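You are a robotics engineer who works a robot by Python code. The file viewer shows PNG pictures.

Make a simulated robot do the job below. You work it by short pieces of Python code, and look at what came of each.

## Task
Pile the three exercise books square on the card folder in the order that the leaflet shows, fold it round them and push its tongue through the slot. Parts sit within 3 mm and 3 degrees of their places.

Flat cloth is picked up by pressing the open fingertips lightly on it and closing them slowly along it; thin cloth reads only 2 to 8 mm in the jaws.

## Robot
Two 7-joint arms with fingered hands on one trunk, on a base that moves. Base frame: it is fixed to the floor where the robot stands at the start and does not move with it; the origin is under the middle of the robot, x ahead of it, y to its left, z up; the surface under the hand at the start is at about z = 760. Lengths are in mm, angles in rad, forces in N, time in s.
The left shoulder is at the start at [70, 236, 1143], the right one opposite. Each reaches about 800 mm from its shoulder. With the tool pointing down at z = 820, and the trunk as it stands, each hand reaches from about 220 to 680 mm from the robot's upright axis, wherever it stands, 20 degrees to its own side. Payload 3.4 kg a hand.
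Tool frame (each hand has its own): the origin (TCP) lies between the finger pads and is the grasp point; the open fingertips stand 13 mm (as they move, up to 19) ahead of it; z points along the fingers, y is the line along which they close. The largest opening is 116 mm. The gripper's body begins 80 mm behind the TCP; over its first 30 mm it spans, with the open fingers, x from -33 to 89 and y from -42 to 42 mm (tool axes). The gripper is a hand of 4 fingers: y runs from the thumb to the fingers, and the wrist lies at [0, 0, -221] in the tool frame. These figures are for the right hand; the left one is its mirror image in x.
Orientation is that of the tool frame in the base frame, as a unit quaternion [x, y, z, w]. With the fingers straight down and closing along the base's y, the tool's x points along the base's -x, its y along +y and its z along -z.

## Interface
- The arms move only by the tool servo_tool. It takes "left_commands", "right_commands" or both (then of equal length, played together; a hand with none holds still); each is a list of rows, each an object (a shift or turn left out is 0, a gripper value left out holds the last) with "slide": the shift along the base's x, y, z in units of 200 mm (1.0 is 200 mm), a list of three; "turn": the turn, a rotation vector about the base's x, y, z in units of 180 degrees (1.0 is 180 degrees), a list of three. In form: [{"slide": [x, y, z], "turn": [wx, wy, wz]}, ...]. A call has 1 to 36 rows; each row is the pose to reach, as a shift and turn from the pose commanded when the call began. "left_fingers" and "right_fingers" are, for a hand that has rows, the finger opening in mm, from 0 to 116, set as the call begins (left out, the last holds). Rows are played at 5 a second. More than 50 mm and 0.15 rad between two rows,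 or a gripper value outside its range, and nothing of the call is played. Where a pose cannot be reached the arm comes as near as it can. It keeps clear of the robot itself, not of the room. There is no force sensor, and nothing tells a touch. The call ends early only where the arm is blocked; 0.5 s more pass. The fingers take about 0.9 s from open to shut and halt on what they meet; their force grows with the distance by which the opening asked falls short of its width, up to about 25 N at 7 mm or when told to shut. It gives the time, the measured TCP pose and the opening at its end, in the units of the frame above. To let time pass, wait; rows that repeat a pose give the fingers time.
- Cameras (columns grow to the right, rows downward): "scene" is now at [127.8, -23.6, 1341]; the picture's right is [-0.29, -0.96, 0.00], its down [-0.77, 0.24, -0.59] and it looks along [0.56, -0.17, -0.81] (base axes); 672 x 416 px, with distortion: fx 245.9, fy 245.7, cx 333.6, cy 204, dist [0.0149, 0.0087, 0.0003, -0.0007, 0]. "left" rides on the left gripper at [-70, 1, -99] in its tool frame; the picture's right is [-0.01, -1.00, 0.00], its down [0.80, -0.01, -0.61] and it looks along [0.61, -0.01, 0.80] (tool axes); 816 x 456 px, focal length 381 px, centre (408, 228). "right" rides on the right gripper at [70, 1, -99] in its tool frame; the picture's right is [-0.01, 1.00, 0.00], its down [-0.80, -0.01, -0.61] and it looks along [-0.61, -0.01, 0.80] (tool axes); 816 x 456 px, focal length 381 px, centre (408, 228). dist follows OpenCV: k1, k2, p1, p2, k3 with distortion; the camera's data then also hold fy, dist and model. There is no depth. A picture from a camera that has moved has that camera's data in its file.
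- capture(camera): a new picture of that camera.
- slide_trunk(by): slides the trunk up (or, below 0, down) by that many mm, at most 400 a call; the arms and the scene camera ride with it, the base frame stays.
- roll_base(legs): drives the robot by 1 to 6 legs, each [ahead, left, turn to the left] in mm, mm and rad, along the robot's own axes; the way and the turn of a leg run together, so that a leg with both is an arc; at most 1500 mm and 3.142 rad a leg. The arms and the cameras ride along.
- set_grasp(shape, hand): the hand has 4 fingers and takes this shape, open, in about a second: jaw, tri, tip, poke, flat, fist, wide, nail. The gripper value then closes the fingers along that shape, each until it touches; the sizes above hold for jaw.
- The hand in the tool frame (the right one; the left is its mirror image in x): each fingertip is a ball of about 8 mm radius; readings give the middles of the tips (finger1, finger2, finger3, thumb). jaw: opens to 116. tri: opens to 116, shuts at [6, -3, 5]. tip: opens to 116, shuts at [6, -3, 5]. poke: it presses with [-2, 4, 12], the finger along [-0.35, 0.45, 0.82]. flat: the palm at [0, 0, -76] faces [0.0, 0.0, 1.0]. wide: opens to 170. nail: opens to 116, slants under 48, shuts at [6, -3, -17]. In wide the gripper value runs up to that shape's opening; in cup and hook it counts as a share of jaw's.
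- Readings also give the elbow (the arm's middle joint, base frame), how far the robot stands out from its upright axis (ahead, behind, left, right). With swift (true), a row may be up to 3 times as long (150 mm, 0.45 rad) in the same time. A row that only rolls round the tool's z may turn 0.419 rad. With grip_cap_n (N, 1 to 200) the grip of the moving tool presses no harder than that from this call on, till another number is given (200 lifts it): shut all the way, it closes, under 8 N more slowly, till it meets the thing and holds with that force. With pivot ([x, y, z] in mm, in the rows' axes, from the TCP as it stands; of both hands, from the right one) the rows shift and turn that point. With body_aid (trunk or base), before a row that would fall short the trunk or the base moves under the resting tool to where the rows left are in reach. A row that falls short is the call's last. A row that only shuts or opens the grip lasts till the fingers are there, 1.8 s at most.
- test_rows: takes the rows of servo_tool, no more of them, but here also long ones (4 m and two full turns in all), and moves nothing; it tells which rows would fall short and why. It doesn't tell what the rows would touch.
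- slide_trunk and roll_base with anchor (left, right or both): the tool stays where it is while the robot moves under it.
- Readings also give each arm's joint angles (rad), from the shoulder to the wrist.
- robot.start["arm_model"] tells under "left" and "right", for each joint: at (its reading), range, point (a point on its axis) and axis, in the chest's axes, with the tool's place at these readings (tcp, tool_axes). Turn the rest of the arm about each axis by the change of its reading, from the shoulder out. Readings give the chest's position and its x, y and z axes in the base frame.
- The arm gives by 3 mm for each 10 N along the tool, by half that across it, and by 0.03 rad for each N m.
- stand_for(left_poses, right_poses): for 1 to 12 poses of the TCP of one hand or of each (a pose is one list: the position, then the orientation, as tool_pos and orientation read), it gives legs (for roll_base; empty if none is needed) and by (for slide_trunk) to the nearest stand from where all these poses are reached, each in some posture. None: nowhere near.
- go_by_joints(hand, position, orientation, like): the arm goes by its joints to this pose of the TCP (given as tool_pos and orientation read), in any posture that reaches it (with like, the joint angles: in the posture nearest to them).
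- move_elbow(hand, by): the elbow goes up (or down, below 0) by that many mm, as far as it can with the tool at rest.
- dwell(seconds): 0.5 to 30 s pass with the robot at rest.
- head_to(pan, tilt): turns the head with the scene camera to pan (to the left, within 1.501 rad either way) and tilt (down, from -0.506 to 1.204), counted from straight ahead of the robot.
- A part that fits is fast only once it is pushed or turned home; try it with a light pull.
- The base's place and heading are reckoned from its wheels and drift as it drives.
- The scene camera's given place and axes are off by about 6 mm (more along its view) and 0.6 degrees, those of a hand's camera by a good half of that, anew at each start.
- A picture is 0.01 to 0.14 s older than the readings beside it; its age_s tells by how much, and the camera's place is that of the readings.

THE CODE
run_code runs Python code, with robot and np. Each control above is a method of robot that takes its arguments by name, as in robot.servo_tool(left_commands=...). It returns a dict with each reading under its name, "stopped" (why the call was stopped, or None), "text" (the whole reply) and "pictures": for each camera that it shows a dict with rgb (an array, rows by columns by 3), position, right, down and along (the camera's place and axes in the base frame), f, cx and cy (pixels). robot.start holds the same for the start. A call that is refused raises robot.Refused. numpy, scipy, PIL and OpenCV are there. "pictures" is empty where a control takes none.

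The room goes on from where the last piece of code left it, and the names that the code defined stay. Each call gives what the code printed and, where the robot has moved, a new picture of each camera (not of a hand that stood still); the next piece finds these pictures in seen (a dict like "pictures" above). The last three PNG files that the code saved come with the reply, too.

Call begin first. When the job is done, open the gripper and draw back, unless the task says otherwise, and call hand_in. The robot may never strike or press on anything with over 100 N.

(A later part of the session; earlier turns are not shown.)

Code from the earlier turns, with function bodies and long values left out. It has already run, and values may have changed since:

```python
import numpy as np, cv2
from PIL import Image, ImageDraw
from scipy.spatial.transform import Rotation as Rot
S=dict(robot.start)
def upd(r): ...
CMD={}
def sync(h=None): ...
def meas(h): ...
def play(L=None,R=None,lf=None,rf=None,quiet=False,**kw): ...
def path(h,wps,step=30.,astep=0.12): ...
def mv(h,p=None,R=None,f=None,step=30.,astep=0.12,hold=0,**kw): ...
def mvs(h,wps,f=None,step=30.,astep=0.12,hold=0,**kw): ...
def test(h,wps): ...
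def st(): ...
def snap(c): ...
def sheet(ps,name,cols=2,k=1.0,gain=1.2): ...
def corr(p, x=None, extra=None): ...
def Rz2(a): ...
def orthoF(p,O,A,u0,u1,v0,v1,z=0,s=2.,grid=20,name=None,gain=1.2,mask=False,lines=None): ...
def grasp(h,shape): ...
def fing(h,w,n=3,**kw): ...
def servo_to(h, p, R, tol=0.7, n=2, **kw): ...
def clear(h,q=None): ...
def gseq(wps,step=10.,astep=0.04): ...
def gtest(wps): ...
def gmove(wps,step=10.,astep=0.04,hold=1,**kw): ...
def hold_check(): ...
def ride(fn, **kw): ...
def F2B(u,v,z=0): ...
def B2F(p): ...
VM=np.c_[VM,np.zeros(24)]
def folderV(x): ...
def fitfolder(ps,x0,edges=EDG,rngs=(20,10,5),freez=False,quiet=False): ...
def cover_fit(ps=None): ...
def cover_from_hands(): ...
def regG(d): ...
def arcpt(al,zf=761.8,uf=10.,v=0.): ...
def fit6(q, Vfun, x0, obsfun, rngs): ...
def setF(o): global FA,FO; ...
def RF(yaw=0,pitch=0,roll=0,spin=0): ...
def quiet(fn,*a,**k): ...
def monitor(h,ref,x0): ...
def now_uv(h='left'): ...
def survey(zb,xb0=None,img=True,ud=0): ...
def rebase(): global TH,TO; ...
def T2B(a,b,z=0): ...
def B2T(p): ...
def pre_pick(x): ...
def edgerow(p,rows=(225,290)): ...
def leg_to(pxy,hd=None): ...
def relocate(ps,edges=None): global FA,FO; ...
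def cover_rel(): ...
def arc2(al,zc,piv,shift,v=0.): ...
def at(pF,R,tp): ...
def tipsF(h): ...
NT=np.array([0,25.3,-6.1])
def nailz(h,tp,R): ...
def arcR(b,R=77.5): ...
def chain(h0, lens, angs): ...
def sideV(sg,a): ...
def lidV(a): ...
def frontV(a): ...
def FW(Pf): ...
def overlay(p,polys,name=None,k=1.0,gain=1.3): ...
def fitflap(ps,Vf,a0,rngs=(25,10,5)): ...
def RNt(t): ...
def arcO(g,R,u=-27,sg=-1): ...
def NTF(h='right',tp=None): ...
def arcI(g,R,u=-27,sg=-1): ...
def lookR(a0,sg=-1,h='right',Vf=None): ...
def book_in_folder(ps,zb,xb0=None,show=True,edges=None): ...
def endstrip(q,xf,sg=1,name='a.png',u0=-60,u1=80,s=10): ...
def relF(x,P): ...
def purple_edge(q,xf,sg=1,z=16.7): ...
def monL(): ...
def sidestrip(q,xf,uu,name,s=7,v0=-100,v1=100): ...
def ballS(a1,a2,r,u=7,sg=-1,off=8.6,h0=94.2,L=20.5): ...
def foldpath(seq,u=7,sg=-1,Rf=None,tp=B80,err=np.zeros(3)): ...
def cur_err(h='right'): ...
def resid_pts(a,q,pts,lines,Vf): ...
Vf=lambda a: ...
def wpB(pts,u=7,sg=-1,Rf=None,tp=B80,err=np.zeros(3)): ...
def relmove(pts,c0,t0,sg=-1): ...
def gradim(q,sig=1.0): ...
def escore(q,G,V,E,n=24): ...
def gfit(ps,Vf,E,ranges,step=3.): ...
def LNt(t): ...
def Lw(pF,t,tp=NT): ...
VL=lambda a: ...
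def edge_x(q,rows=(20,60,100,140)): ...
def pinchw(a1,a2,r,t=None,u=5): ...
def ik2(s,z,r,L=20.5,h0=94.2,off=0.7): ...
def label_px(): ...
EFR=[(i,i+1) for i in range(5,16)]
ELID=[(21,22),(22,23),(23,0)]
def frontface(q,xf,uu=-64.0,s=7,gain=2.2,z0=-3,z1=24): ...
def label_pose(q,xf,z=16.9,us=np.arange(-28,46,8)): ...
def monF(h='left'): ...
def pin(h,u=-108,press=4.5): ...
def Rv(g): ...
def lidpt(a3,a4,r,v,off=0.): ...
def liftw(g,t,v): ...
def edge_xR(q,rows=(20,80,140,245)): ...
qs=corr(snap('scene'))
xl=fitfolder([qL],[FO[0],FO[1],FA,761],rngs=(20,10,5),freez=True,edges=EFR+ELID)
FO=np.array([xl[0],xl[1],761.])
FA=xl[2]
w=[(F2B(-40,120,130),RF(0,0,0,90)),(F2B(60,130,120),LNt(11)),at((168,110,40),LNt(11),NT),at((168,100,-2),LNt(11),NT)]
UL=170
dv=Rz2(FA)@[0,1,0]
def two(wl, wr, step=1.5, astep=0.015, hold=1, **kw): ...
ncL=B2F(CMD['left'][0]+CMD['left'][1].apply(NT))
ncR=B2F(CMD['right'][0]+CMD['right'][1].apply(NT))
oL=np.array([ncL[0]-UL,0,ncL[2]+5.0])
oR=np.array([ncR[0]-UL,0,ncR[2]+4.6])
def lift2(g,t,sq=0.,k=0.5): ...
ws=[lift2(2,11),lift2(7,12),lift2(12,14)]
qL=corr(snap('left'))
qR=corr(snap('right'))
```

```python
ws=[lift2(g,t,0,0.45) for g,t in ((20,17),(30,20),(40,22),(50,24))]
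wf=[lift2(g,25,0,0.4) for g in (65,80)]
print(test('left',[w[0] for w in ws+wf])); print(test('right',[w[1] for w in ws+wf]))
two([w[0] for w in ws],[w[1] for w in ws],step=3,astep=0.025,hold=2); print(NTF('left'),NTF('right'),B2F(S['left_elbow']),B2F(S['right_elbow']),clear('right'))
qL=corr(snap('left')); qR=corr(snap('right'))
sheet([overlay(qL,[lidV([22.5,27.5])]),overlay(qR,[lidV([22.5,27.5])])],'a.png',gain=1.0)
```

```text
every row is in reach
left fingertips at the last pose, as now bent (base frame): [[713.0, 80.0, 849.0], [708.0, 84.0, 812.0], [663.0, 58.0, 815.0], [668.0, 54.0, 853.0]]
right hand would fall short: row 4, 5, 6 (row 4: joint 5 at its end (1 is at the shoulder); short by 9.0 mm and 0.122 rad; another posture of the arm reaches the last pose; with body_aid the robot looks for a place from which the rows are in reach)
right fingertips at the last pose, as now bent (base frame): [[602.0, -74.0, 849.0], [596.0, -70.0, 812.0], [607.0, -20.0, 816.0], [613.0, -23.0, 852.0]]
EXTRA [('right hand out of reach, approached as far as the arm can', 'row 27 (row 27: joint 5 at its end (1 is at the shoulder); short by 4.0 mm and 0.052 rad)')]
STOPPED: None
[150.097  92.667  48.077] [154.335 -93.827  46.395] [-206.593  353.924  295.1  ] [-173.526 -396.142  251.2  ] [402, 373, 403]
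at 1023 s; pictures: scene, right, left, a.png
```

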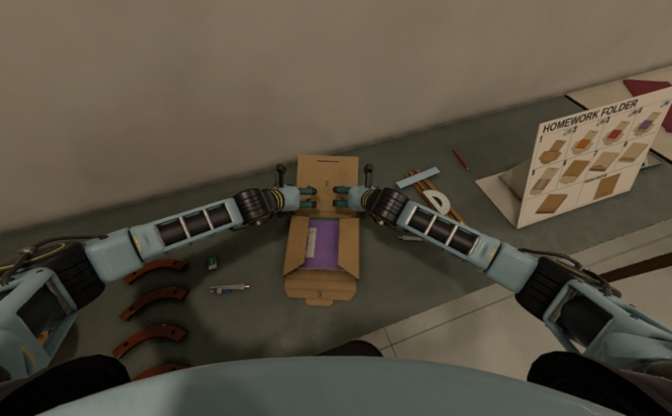

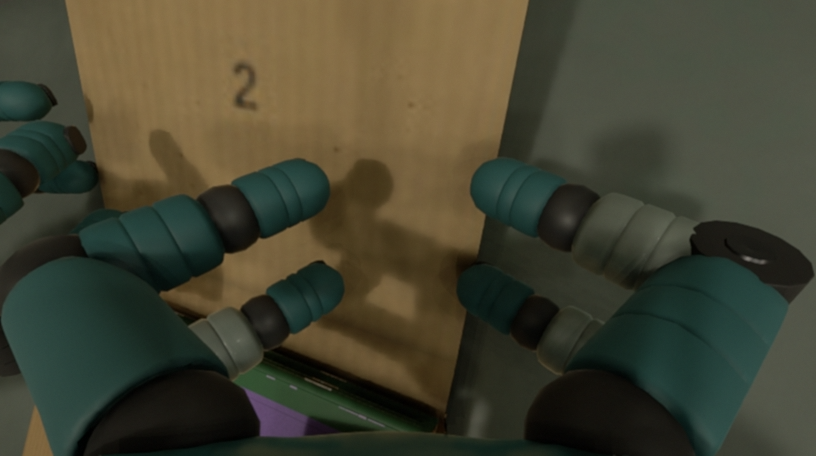

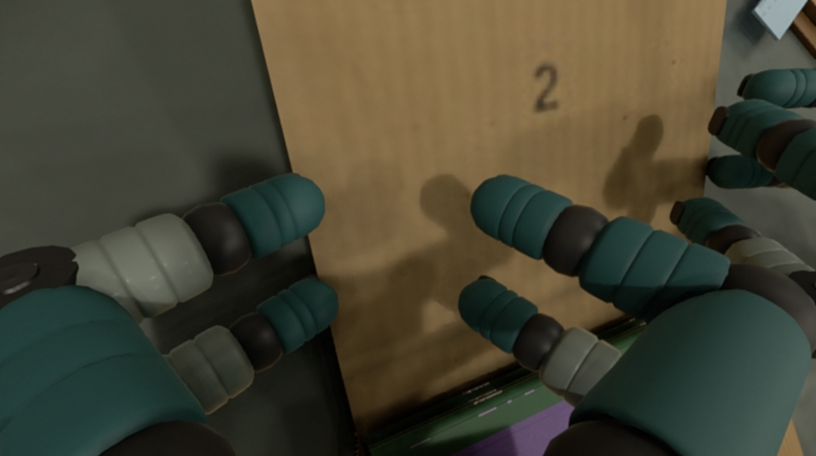

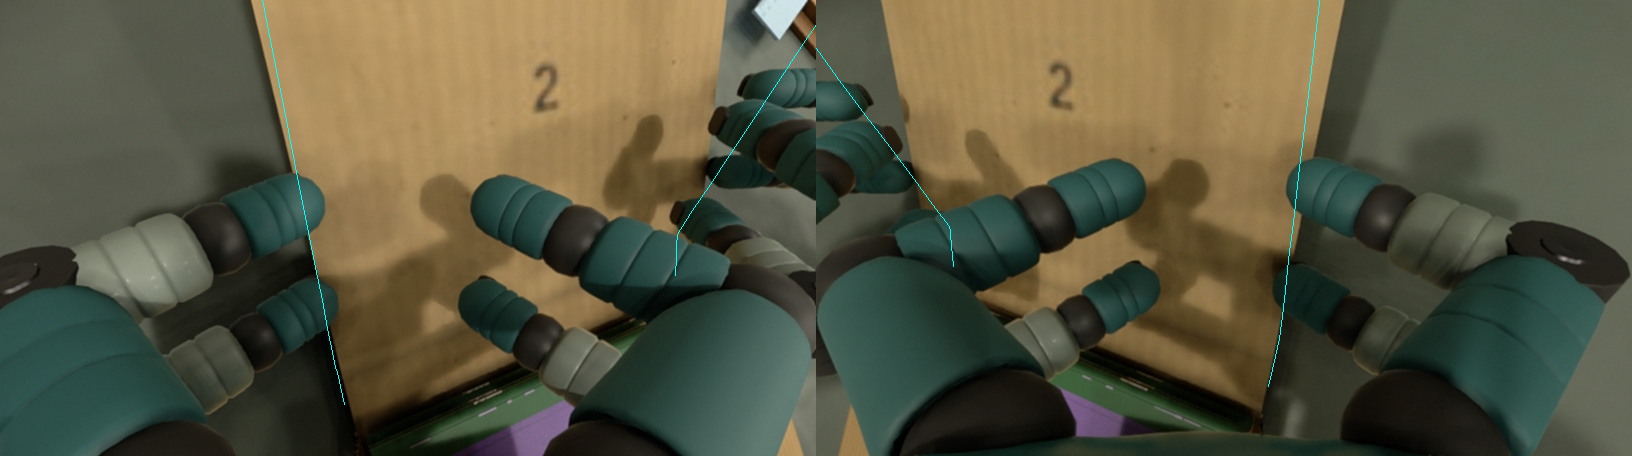

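```python
qs=corr(snap('scene')); EL=[(0,1),(1,2),(2,3),(3,4),(4,5)]
a=gfit([qL,qR,qs],lidV,EL,[(0,60),(-9,45)])
print(tipsF('left'),tipsF('right')); print(np.round(S['right_joint angles'],2),np.round(S['left_joint angles'],2))
sheet([overlay(qL,[lidV(a)]),overlay(qR,[lidV(a)])],'a.png',gain=1.0)
o_=overlay(qs,[lidV(a)],k=4)['rgb']; Image.fromarray(o_[550:1250,900:1750]).save('b.png')
```

```text
angles [ 55.2 -30.8] score 155.6
[[156.522  96.781  68.258]
 [129.914  97.154  40.154]
 [117.168  48.481  53.845]
 [142.453  49.695  82.282]] [[162.425 -98.673  65.383]
 [133.422 -98.113  41.047]
 [120.746 -50.831  54.701]
 [147.979 -49.912  79.59 ]]
[ 0.57  0.54 -1.1   1.63 -2.86  0.75 -0.52] [ 0.76  0.72 -1.35  1.64 -2.74  0.51 -0.51]
at 1023 s; pictures: a.png, b.png
```

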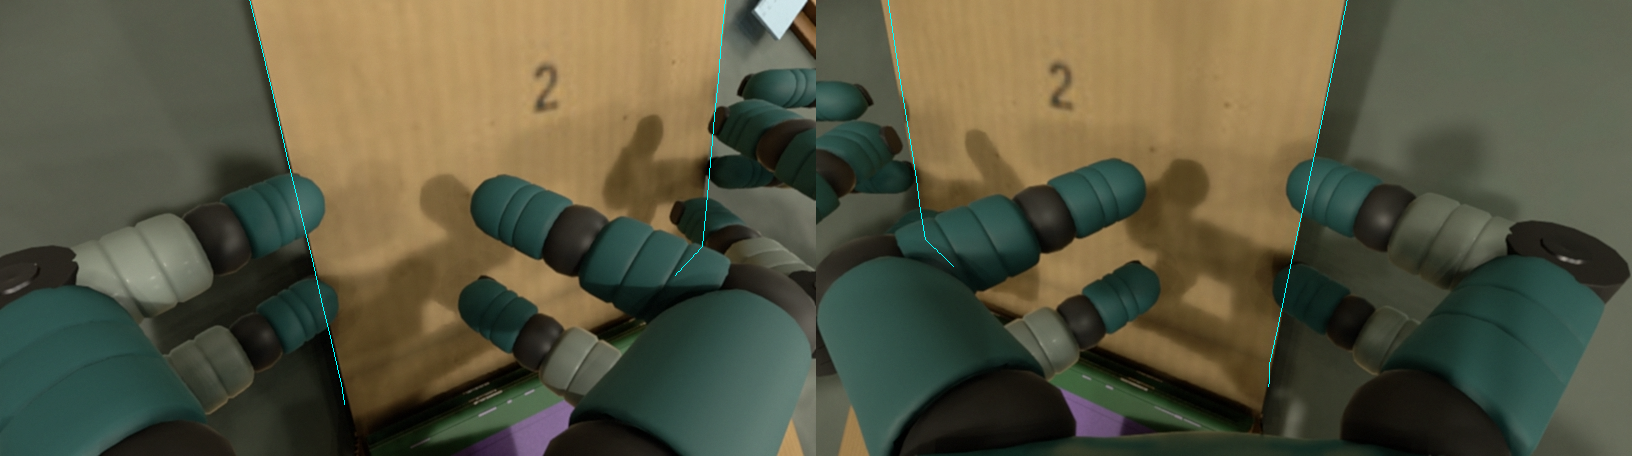

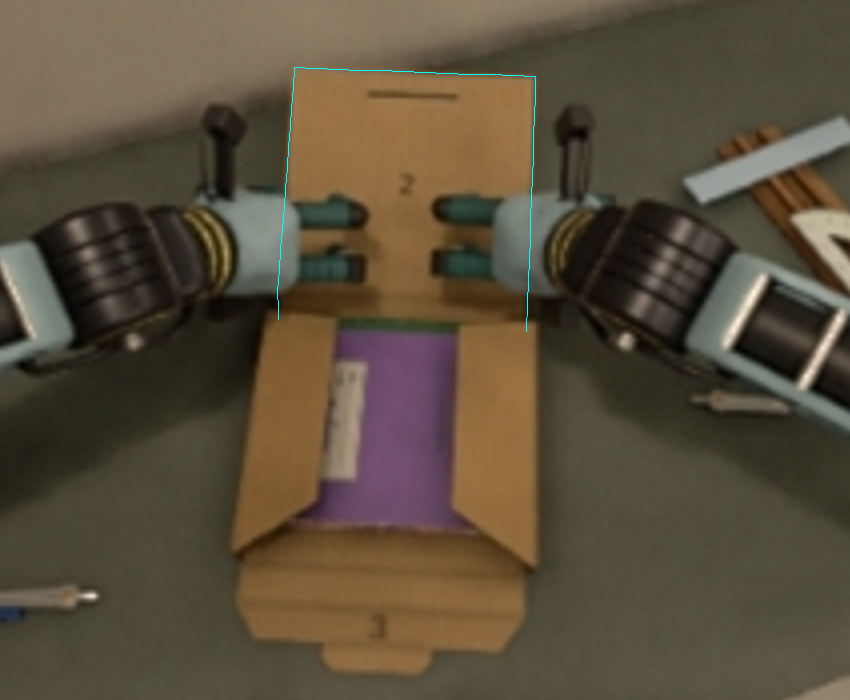

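```python
upd(robot.dwell(seconds=10))
CMD['right']=(CMD['right'][0],CMD['right'][1])
ws=[lift2(g,t,0,0.5) for g,t in ((43,23),(35,21),(28,20))]
two([w[0] for w in ws],[w[1] for w in ws],step=3,astep=0.03,hold=1)
two([(CMD['left'][0]+dv*24,None)],[(CMD['right'][0]-dv*20,None)],step=3,hold=3)
qL=corr(snap('left')); qR=corr(snap('right')); qs=corr(snap('scene'))
a=gfit([qL,qR,qs],lidV,EL,[(0,45),(-24,15)]); print(lidV(a)[1:3])
sheet([overlay(qL,[lidV(a)]),overlay(qR,[lidV(a)])],'a.png',gain=1.0)
o_=overlay(qs,[lidV(a)],k=4)['rgb']; Image.fromarray(o_[550:1250,900:1750]).save('b.png')
```

```text
angles [-3.   2.6] score 120.7
[[112.568  94.3    -1.24 ]
 [289.664  94.3    -2.492]]
at 1040 s; pictures: scene, right, left, a.png, b.png
```

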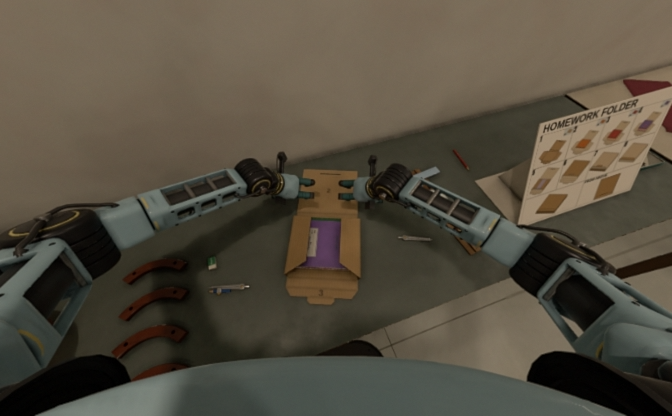

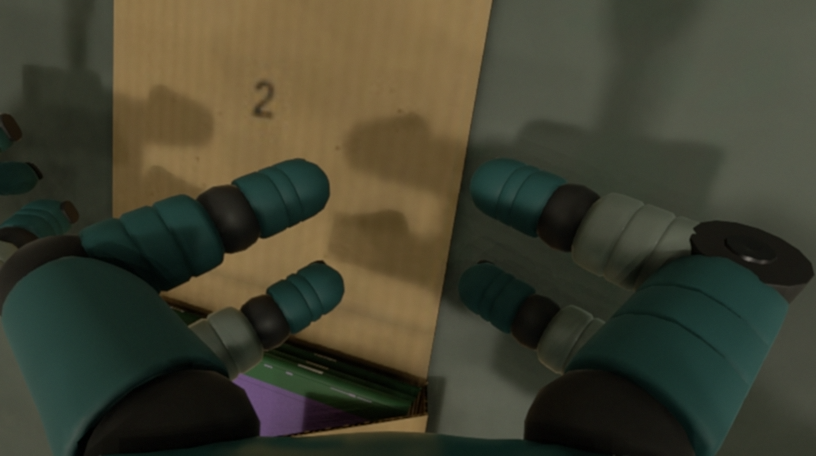

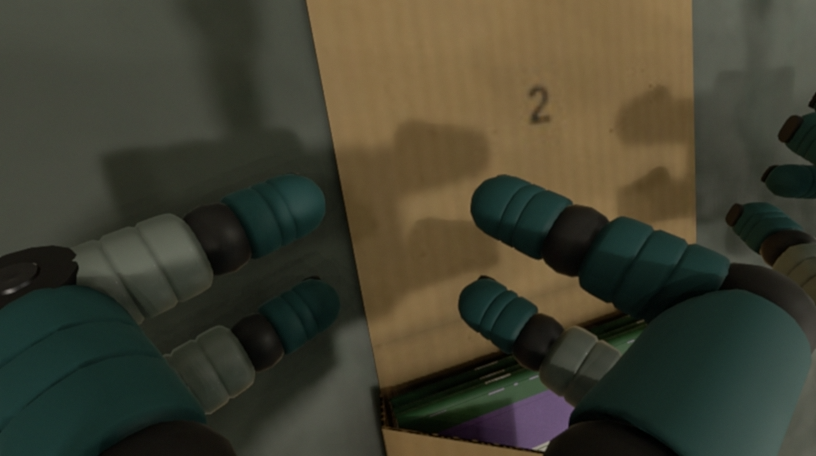

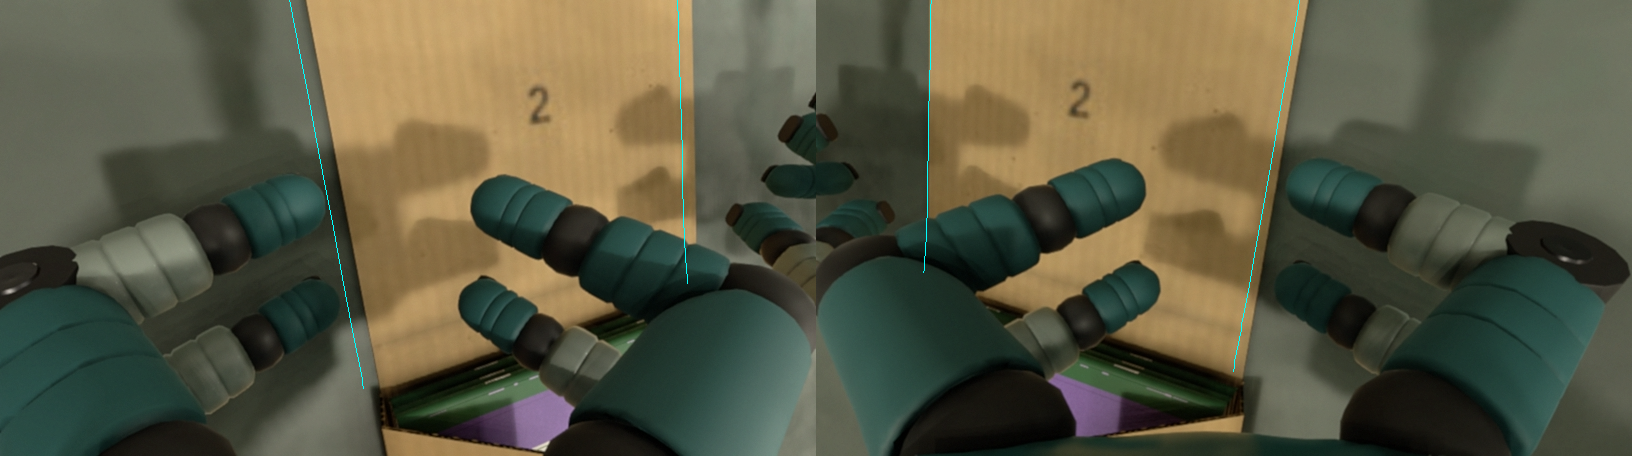

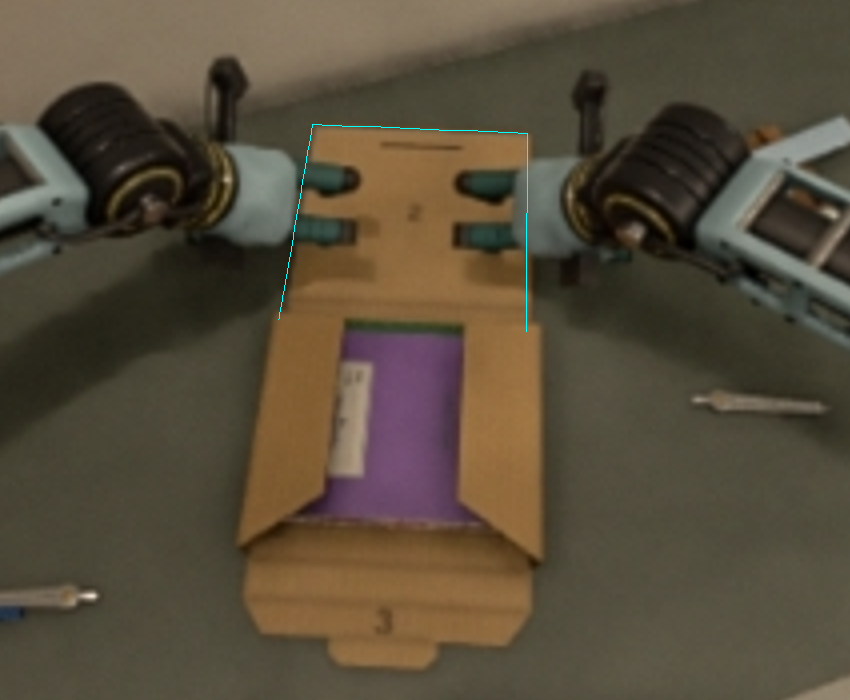

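```python
UL=184
two([at((UL,112,45),LNt(11),NT)],[at((UL,-114,45),RNt(11),NT)],step=8,astep=0.08,hold=2)
qL=corr(snap('left')); qR=corr(snap('right')); qs=corr(snap('scene'))
xs_=fitfolder([qs],[FO[0],FO[1],FA,761],rngs=(20,10,5),freez=False,edges=EFR+ELID)
x2=fitfolder([qs,qL,qR],xs_,rngs=(12,6,4),freez=False,edges=EFR+ELID)
print(B2F(np.r_[x2[:2],761]),NTF('left'),NTF('right'))
FO=np.array([x2[0],x2[1],761.]); FA=x2[2]
sheet([overlay(qL,[lidV([0,0])]),overlay(qR,[lidV([0,0])])],'a.png',gain=1.0)
def Rz_(d): return Rot.from_rotvec([0,0,np.radians(d)])
BL=NT+np.array([-19,0,0]); BR=NT+np.array([19,0,0])   # nail of the far finger
print(Rz2(FA).T@LNt(11).apply(BL),Rz2(FA).T@RNt(11).apply(BR))
RL0=lambda t:Rz_(-5)*LNt(t); RR0=lambda t:Rz_(5)*RNt(t)
print(Rz2(FA).T@RL0(11).apply(BL-NT),Rz2(FA).T@RR0(11).apply(BR-NT))
print(test('left',[at((203,106,-3),RL0(11),BL),at((203,90,-3),RL0(11),BL)])); print(test('right',[at((203,-106,-3),RR0(11),BR),at((203,-90,-3),RR0(11),BR)]))
```

```text
folder [561.002  68.463] -35.93 761.0 [0.11] [35]
folder [561.056  69.251] -36.1 762.33 [0.1, 2.57, 0.21] [35, 108, 108]
[-3.167 -4.753  0.   ] [183.202 108.349  46.227] [ 184.758 -112.061   45.861]
[19.    25.999  1.16 ] [ 19.    -25.999   1.16 ]
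[18.928 -1.656  0.   ] [18.928  1.656 -0.   ]
left hand would fall short: row 1, 2 (row 1: the arm is stretched; short by 12.0 mm and 0.017 rad; the last pose is in reach with the trunk moved by -50.0 mm; with body_aid the robot looks for a place from which the rows are in reach)
left fingertips at the last pose, as now bent (base frame): [[777.0, 22.0, 768.0], [749.0, 47.0, 767.0], [715.0, 8.0, 776.0], [744.0, -16.0, 778.0]]
right hand would fall short: row 2 (row 2: the arm is stretched; short by 9.0 mm and 0.0 rad; the last pose is in reach with the trunk moved by -50.0 mm; with body_aid the robot looks for a place from which the rows are in reach)
right fingertips at the last pose, as now bent (base frame): [[672.0, -124.0, 768.0], [639.0, -105.0, 768.0], [666.0, -61.0, 778.0], [697.0, -80.0, 778.0]]
at 1043 s; pictures: scene, right, left, a.png
```

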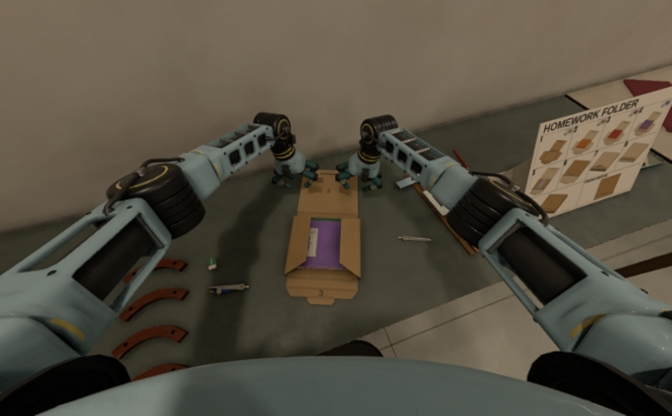

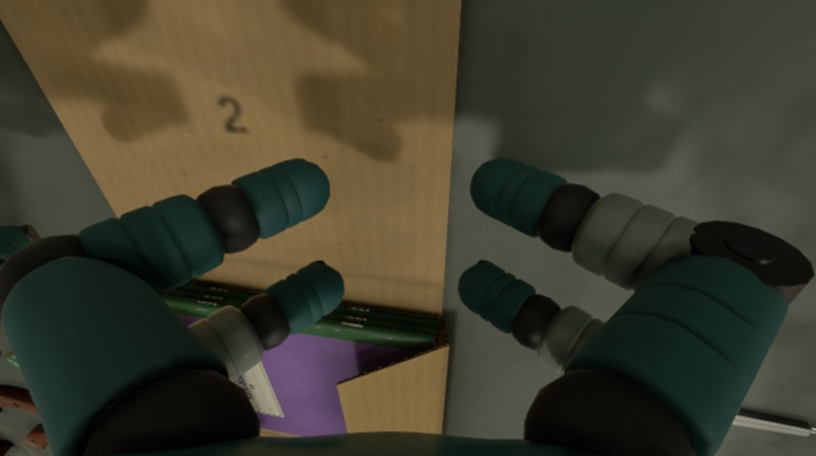

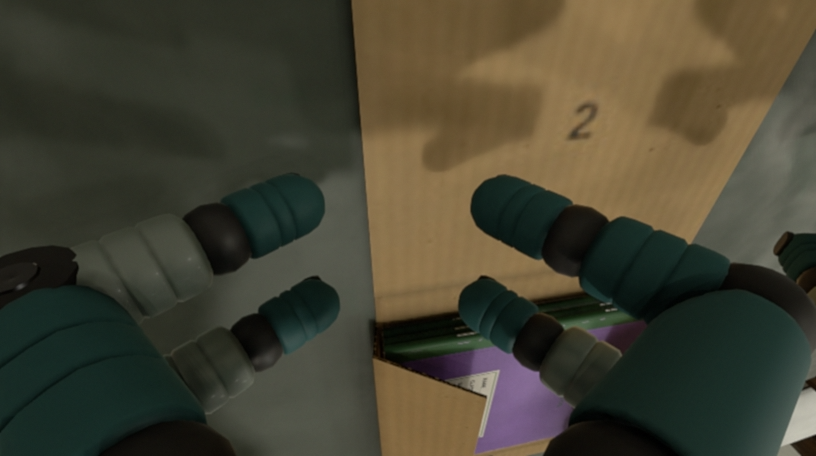

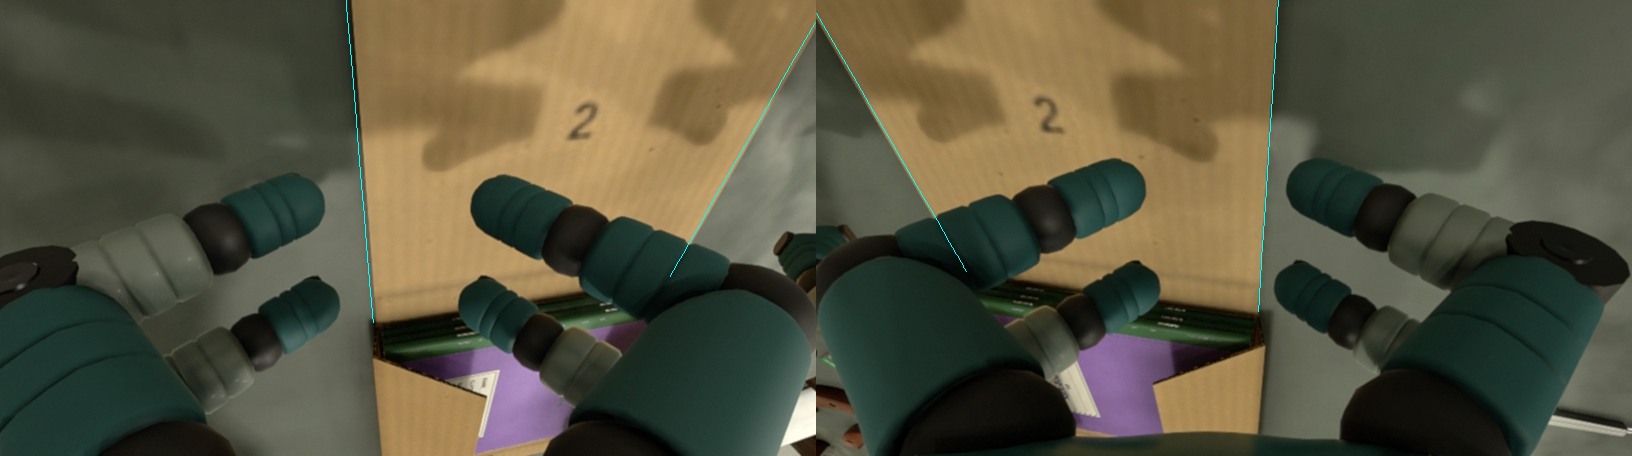

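```python
r=upd(robot.slide_trunk(by=-70,anchor='both')); print(r['stopped'],S['chest position'])
for h in ('left','right'): print(h,meas(h)[0]-CMD[h][0]); 
sync()
UB=202
print(test('left',[at((UB,106,-3),RL0(11),BL),at((UB,88,-3),RL0(11),BL)])); print(test('right',[at((UB,-106,-3),RR0(11),BR),at((UB,-88,-3),RR0(11),BR)]))
two([at((UB,106,20),RL0(11),BL)],[at((UB,-106,20),RR0(11),BR)],step=6,astep=0.05,hold=1)
servo_to('left',*at((UB,105,7),RL0(11),BL),step=6,n=1)
servo_to('right',*at((UB,-105,7),RR0(11),BR),step=6,n=1)
for k in range(5):
    d=np.array([0,0,-(6 if k==0 else 1.5)])
    two([(CMD['left'][0]+d,None)],[(CMD['right'][0]+d,None)],step=2,hold=1)
    print(NTF('left',BL),NTF('right',BR))
qL=corr(snap('left')); qR=corr(snap('right'))
sheet([overlay(qL,[lidV([0,0])]),overlay(qR,[lidV([0,0])])],'a.png',gain=1.0)
```

```text
None [208.4, 267.8, 1144.5]
left [-2.812 -1.363  1.86 ]
right [ 0.627  0.355 -0.24 ]
every row is in reach
left fingertips at the last pose, as now bent (base frame): [[778.0, 22.0, 766.0], [749.0, 47.0, 766.0], [716.0, 8.0, 775.0], [745.0, -17.0, 776.0]]
every row is in reach
right fingertips at the last pose, as now bent (base frame): [[672.0, -122.0, 768.0], [639.0, -102.0, 768.0], [666.0, -59.0, 778.0], [697.0, -78.0, 778.0]]
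left at [753.6  28.1 765.4] err [-1.1  0.1 -1.4] [ 0.18 -0.12  0.29] w 39.1
right at [ 659.6 -102.7  767.3] err [ 0.  -0.2  0.5] [ 0.17 -0.08 -0.02] w 38.7
[201.049 105.508   1.747] [ 201.02  -104.827    0.067]
[201.585 106.64   -0.453] [ 202.387 -104.325   -1.233]
[200.189 105.499  -1.253] [ 202.526 -105.211   -1.75 ]
[200.27  105.558  -1.753] [ 202.511 -105.346   -1.973]
[200.671 105.314  -2.148] [ 202.345 -105.462   -1.953]
at 1053 s; pictures: scene, right, left, a.png
```

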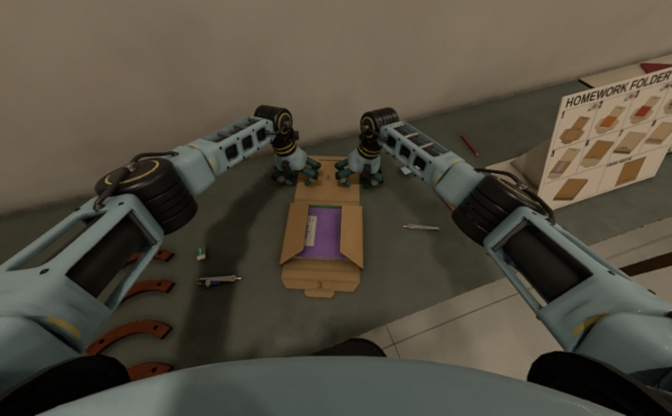

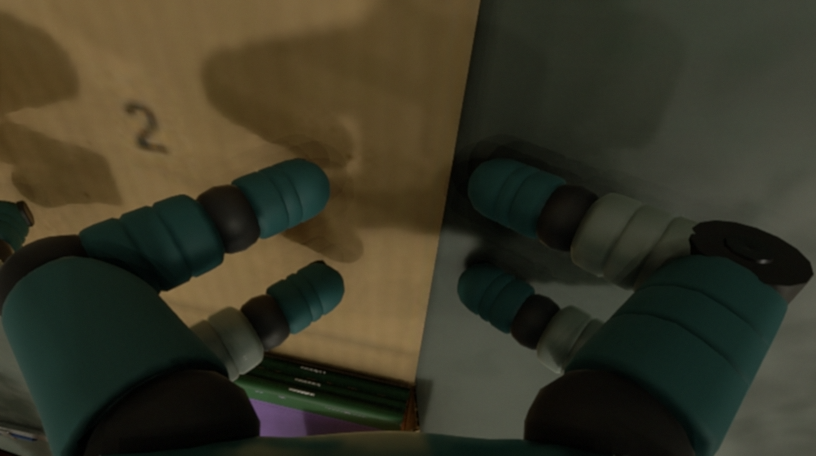

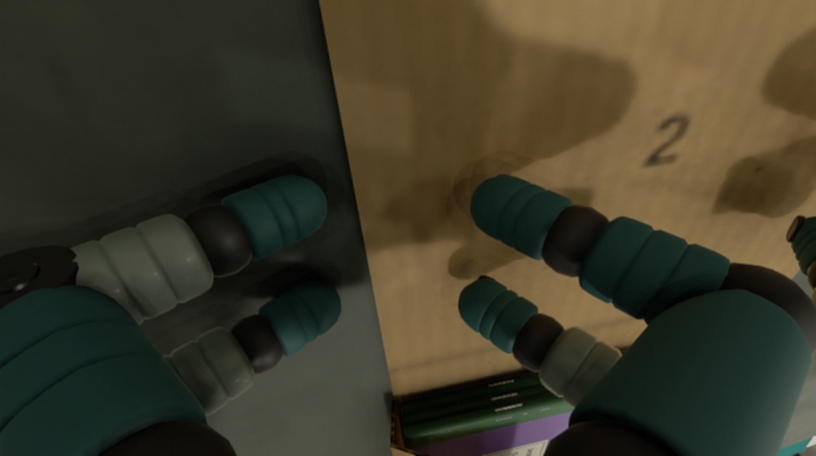

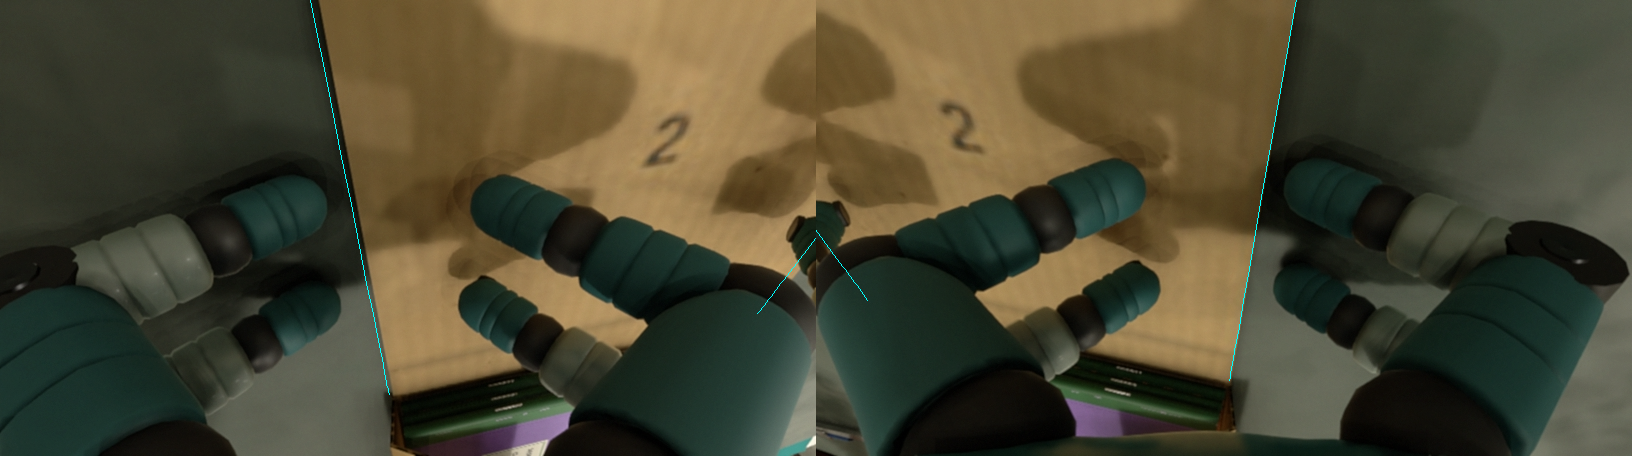

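```python
dv=Rz2(FA)@[0,1,0]
two([(CMD['left'][0]-dv*16.3,None)],[(CMD['right'][0]+dv*15.1,None)],hold=2); print(NTF('left',BL),NTF('right',BR))
ncL=B2F(CMD['left'][0]+CMD['left'][1].apply(BL)); ncR=B2F(CMD['right'][0]+CMD['right'][1].apply(BR)); print(ncL,ncR)
oL=np.array([ncL[0]-UB,0,ncL[2]+5.0]); oR=np.array([ncR[0]-UB,0,ncR[2]+5.0]); RB_=UB-112.6
def lift3(g,tl,tr,k=0.55):
    return (at(lidpt(k*g,(1-k)*g,RB_,ncL[1],1.4)+oL,Rv(g)*RL0(tl),BL), at(lidpt(k*g,(1-k)*g,RB_,ncR[1],1.4)+oR,Rv(g)*RR0(tr),BR))
ims=[]
for seq in (((1.5,11,11),(6,13,13),(12,17,17)),((20,22,24),(27,26,30))):
    ws=[lift3(*s) for s in seq]
    two([w[0] for w in ws],[w[1] for w in ws],step=2,astep=0.02,hold=2); print(NTF('left',BL),NTF('right',BR))
    qL=corr(snap('left')); qR=corr(snap('right')); qs=corr(snap('scene'))
    a=gfit([qL,qR,qs],lidV,EL,[(0,30),(-9,21)]); ims+=[overlay(qL,[lidV(a)]),overlay(qR,[lidV(a)])]
    if a.sum()<seq[-1][0]-5: print('lost'); break
sheet(ims,'a.png',gain=1.0)
```

```text
[201.062  90.793  -0.098] [203.325 -94.37   -1.164]
[200.599  89.145  -4.16 ] [202.746 -90.621  -6.16 ]
[198.46   92.409  20.134] [200.933 -93.915  18.977]
angles [37.   5.7] score 148.7
[190.933  93.32   45.49 ] [192.379 -93.887  45.177]
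angles [30.3 -7.7] score 159.1
at 1064 s; pictures: scene, right, left, a.png
```

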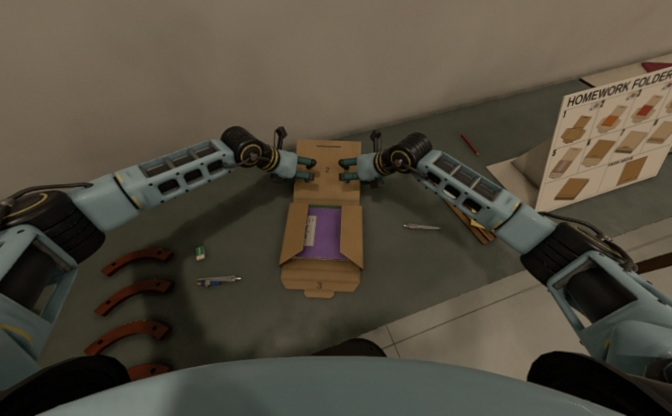

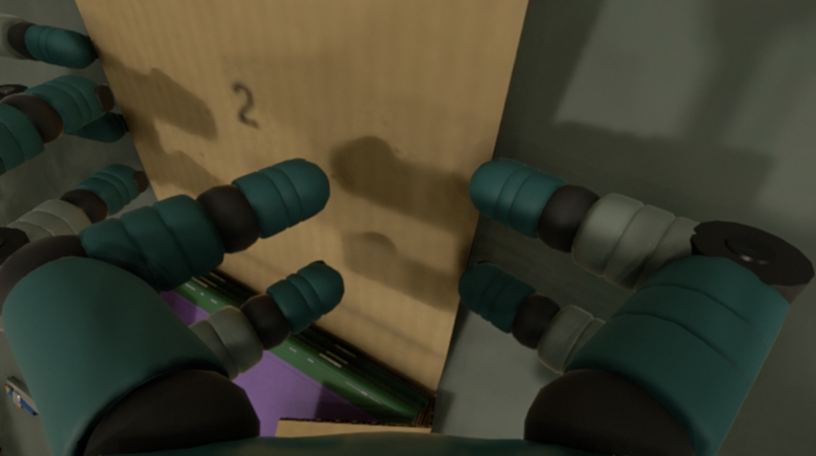

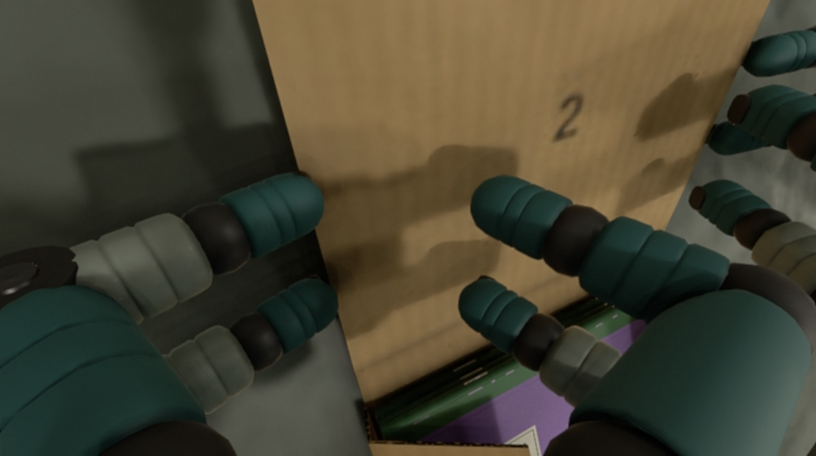

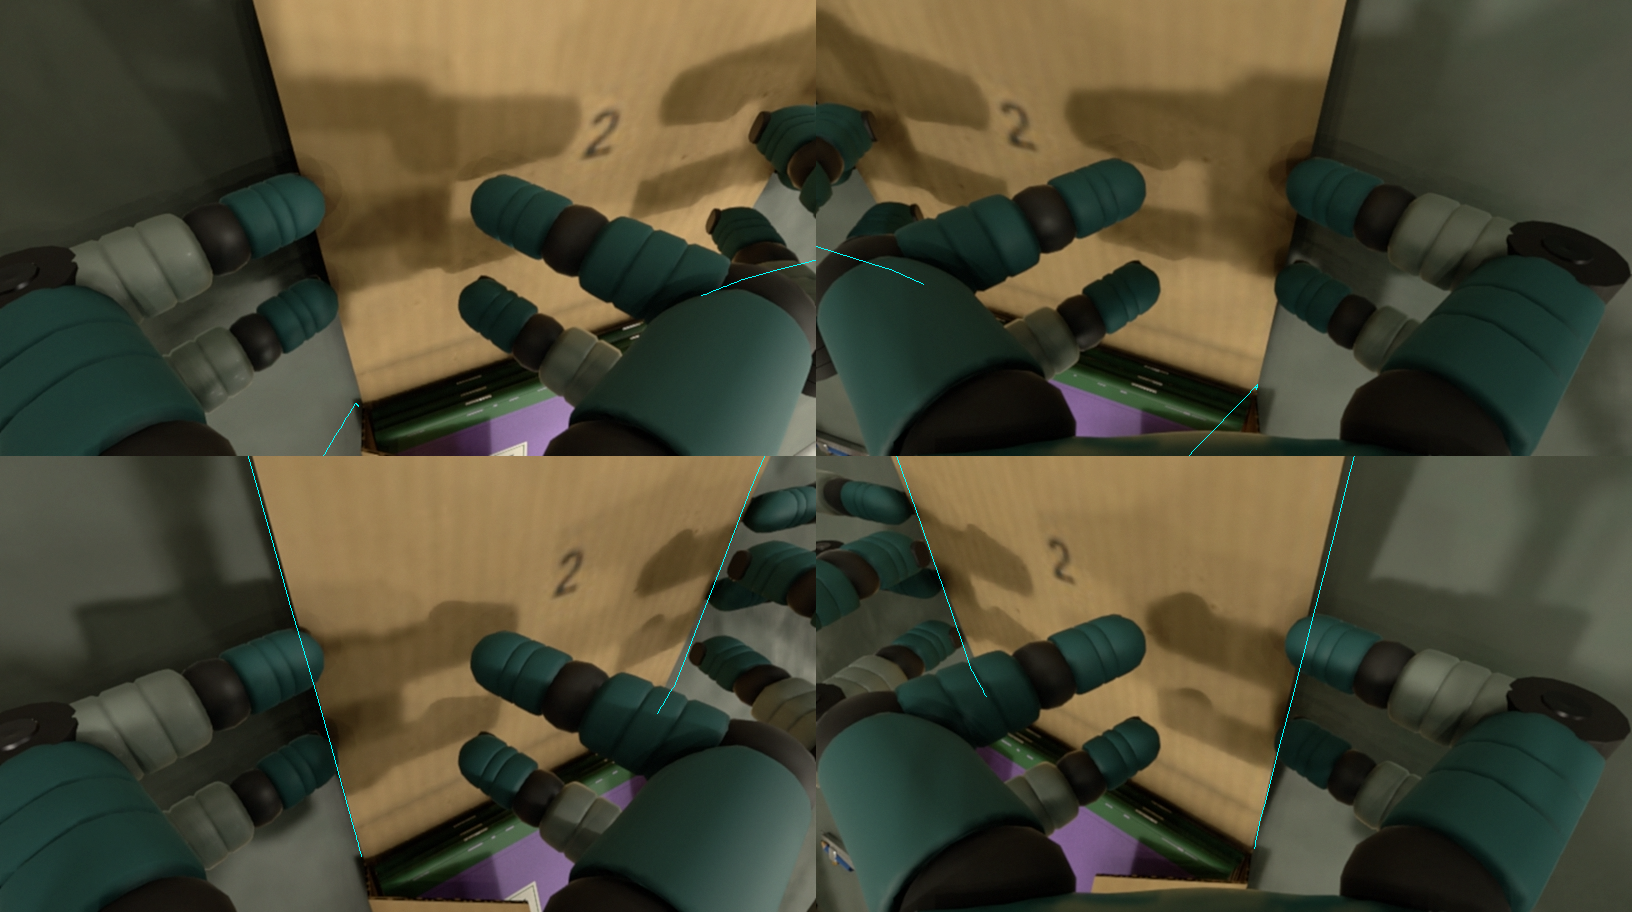

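```python
A=Image.fromarray(np.clip(qL['rgb'][10:200,660:816]*1.8,0,255).astype(np.uint8)).resize((780,950),Image.BICUBIC)
B=Image.fromarray(np.clip(qR['rgb'][5:195,10:166]*1.8,0,255).astype(np.uint8)).resize((780,950),Image.BICUBIC)
I=Image.new('RGB',(1560,950)); I.paste(A,(0,0)); I.paste(B,(780,0)); I.save('a.png')
print(S['left_fingertips'],S['right_fingertips'])
```

```text
[[-19.1, 26.1, -16.5], [18.8, 27.5, -16.4], [18.4, -26.3, -14.4], [-19.6, -25.5, -16.6]] [[19.1, 26.3, -15.9], [-19.2, 26.8, -16.2], [-18.4, -25.8, -15.9], [18.5, -26.1, -15.4]]
at 1064 s; pictures: a.png
```

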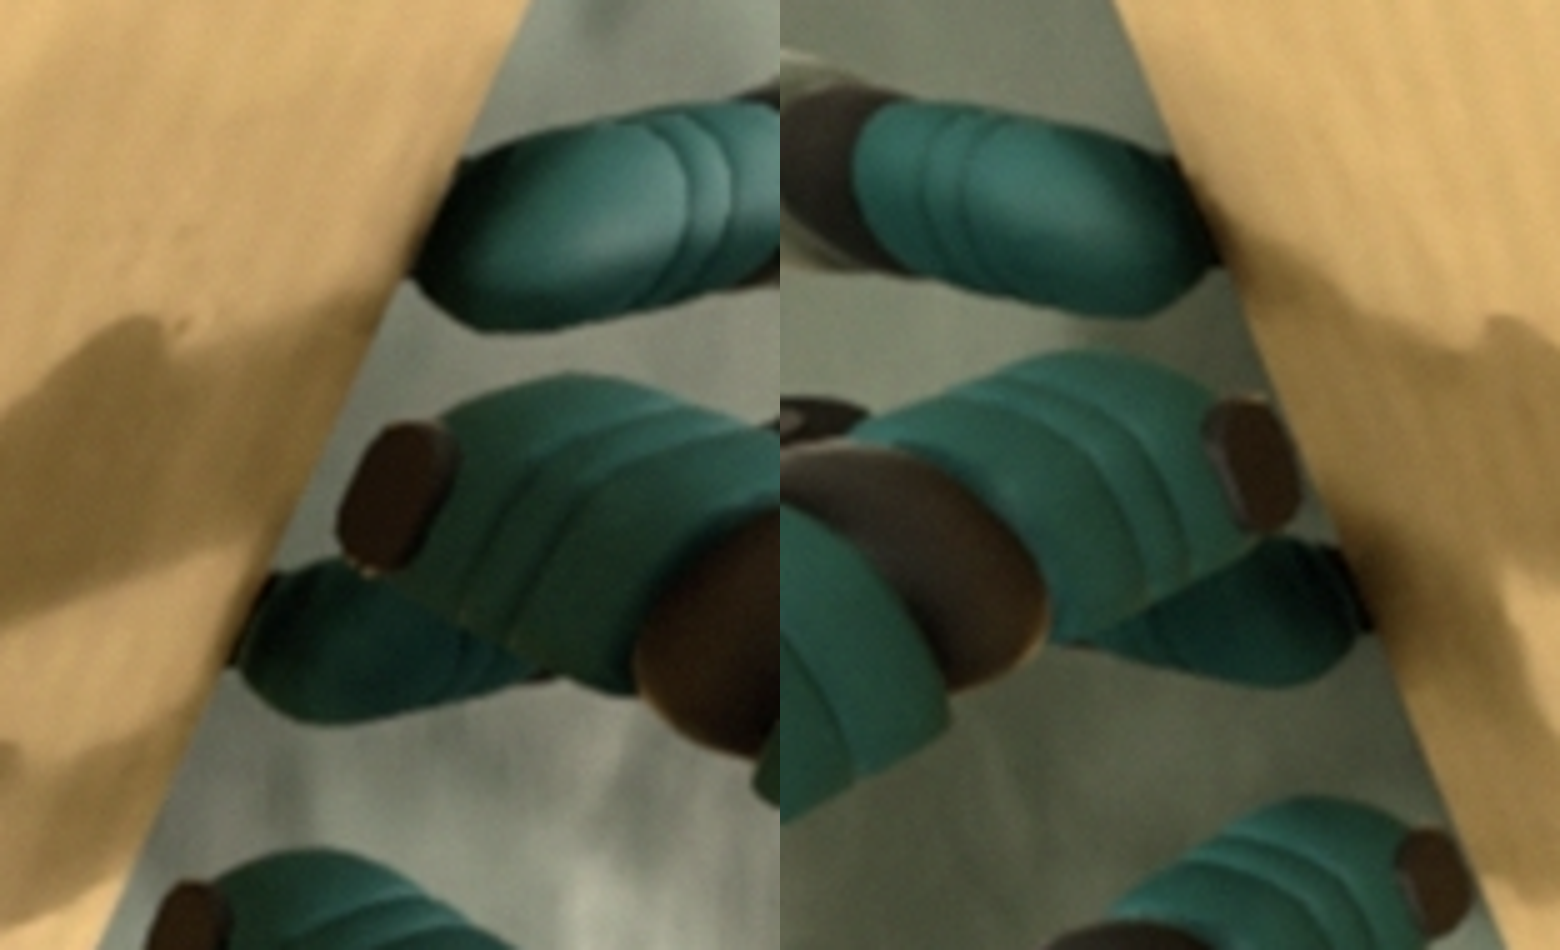

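```python
g=25; nrm=Rz2(FA)@np.array([-np.sin(np.radians(g)),0,np.cos(np.radians(g))])
c0=CMD['right'][0].copy()
w=[(c0+dv*s_+nrm*n_,None) for s_,n_ in ((-1.5,-2),(-2.8,-5),(-3.2,-8.5),(-2.7,-12),(-0.5,-15.5),(3,-18.5),(9,-20))]
mvs('right',w,step=1.5,hold=2,quiet=True)
qL=corr(snap('left')); qR=corr(snap('right')); print(NTF('left',BL),NTF('right',BR))
sheet([qL,qR],'a.png',gain=1.3)
```

```text
[190.489  95.253  46.192] [200.972 -88.008  26.641]
at 1069 s; pictures: scene, right, a.png
```

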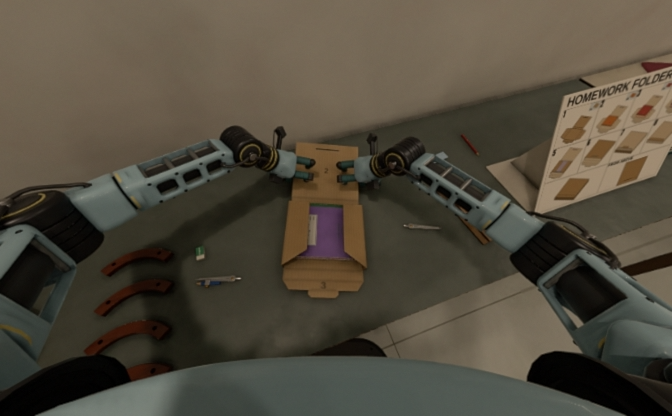

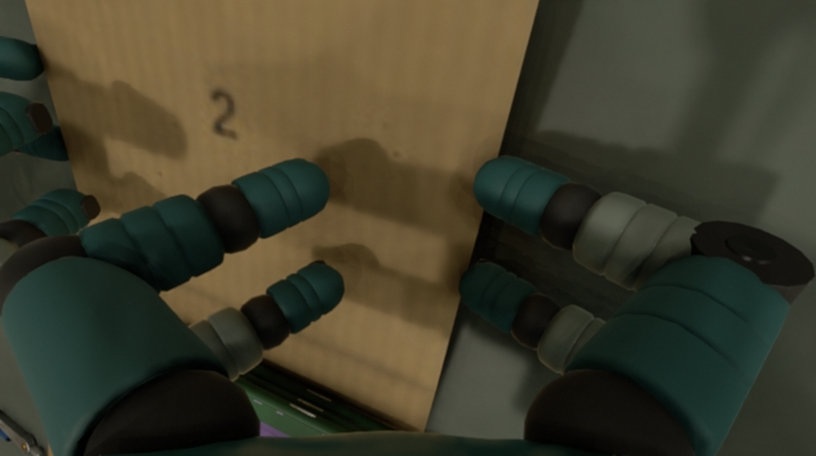

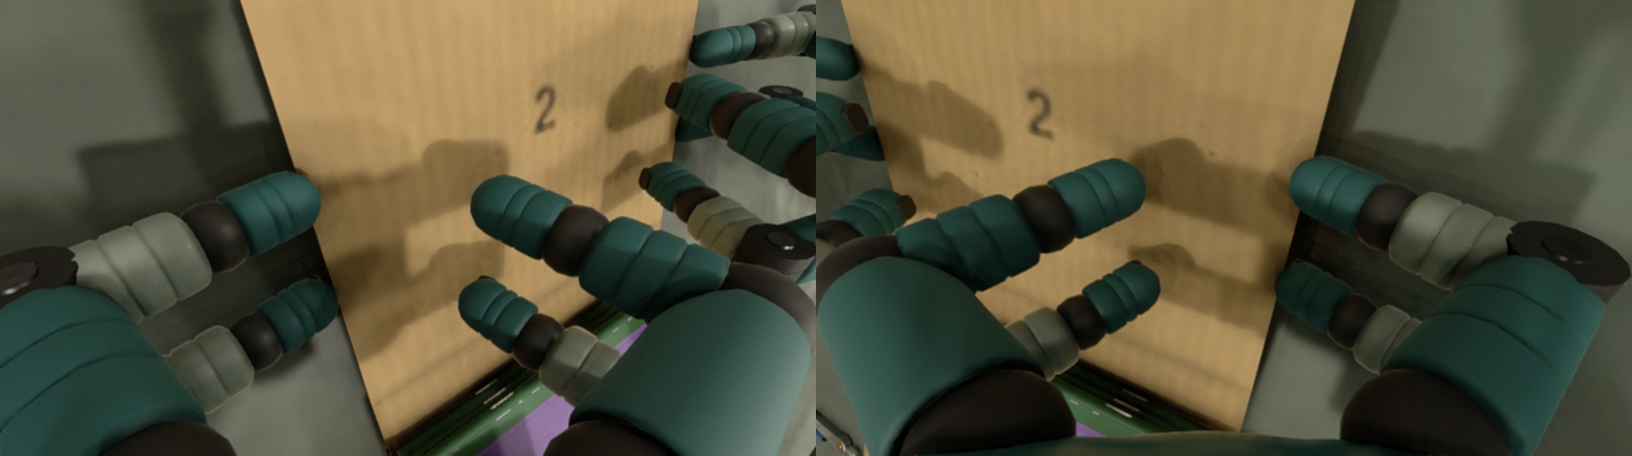

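```python
w=[(c0+dv*s_+nrm*n_,None) for s_,n_ in ((3,-18.5),(-0.5,-15.5),(-2,-10),(-1,-4),(0,0))]
mvs('right',w,step=1.5,hold=2,quiet=True); print(NTF('left',BL),NTF('right',BR))
ws=[lift3(27,t,30) for t in (34,42,50)]
print(test('left',[w[0] for w in ws]))
two([w[0] for w in ws],[w[1] for w in ws],step=2,astep=0.02,hold=2); print(NTF('left',BL),NTF('right',BR))
qL=corr(snap('left')); qR=corr(snap('right')); qs=corr(snap('scene'))
xs_=fitfolder([qs],[FO[0],FO[1],FA,761],rngs=(20,10,5),freez=False,edges=EFR)
sheet([qL,qR],'a.png',gain=1.3)
```

```text
[189.966  92.824  46.013] [192.626 -93.704  44.062]
every row is in reach
left fingertips at the last pose, as now bent (base frame): [[771.0, 35.0, 810.0], [746.0, 58.0, 794.0], [709.0, 42.0, 828.0], [735.0, 20.0, 846.0]]
[191.344  94.779  45.515] [192.487 -93.683  44.062]
folder [560.298  68.632] -36.16 761.0 [0.12] [14]
at 1079 s; pictures: scene, right, left, a.png
```

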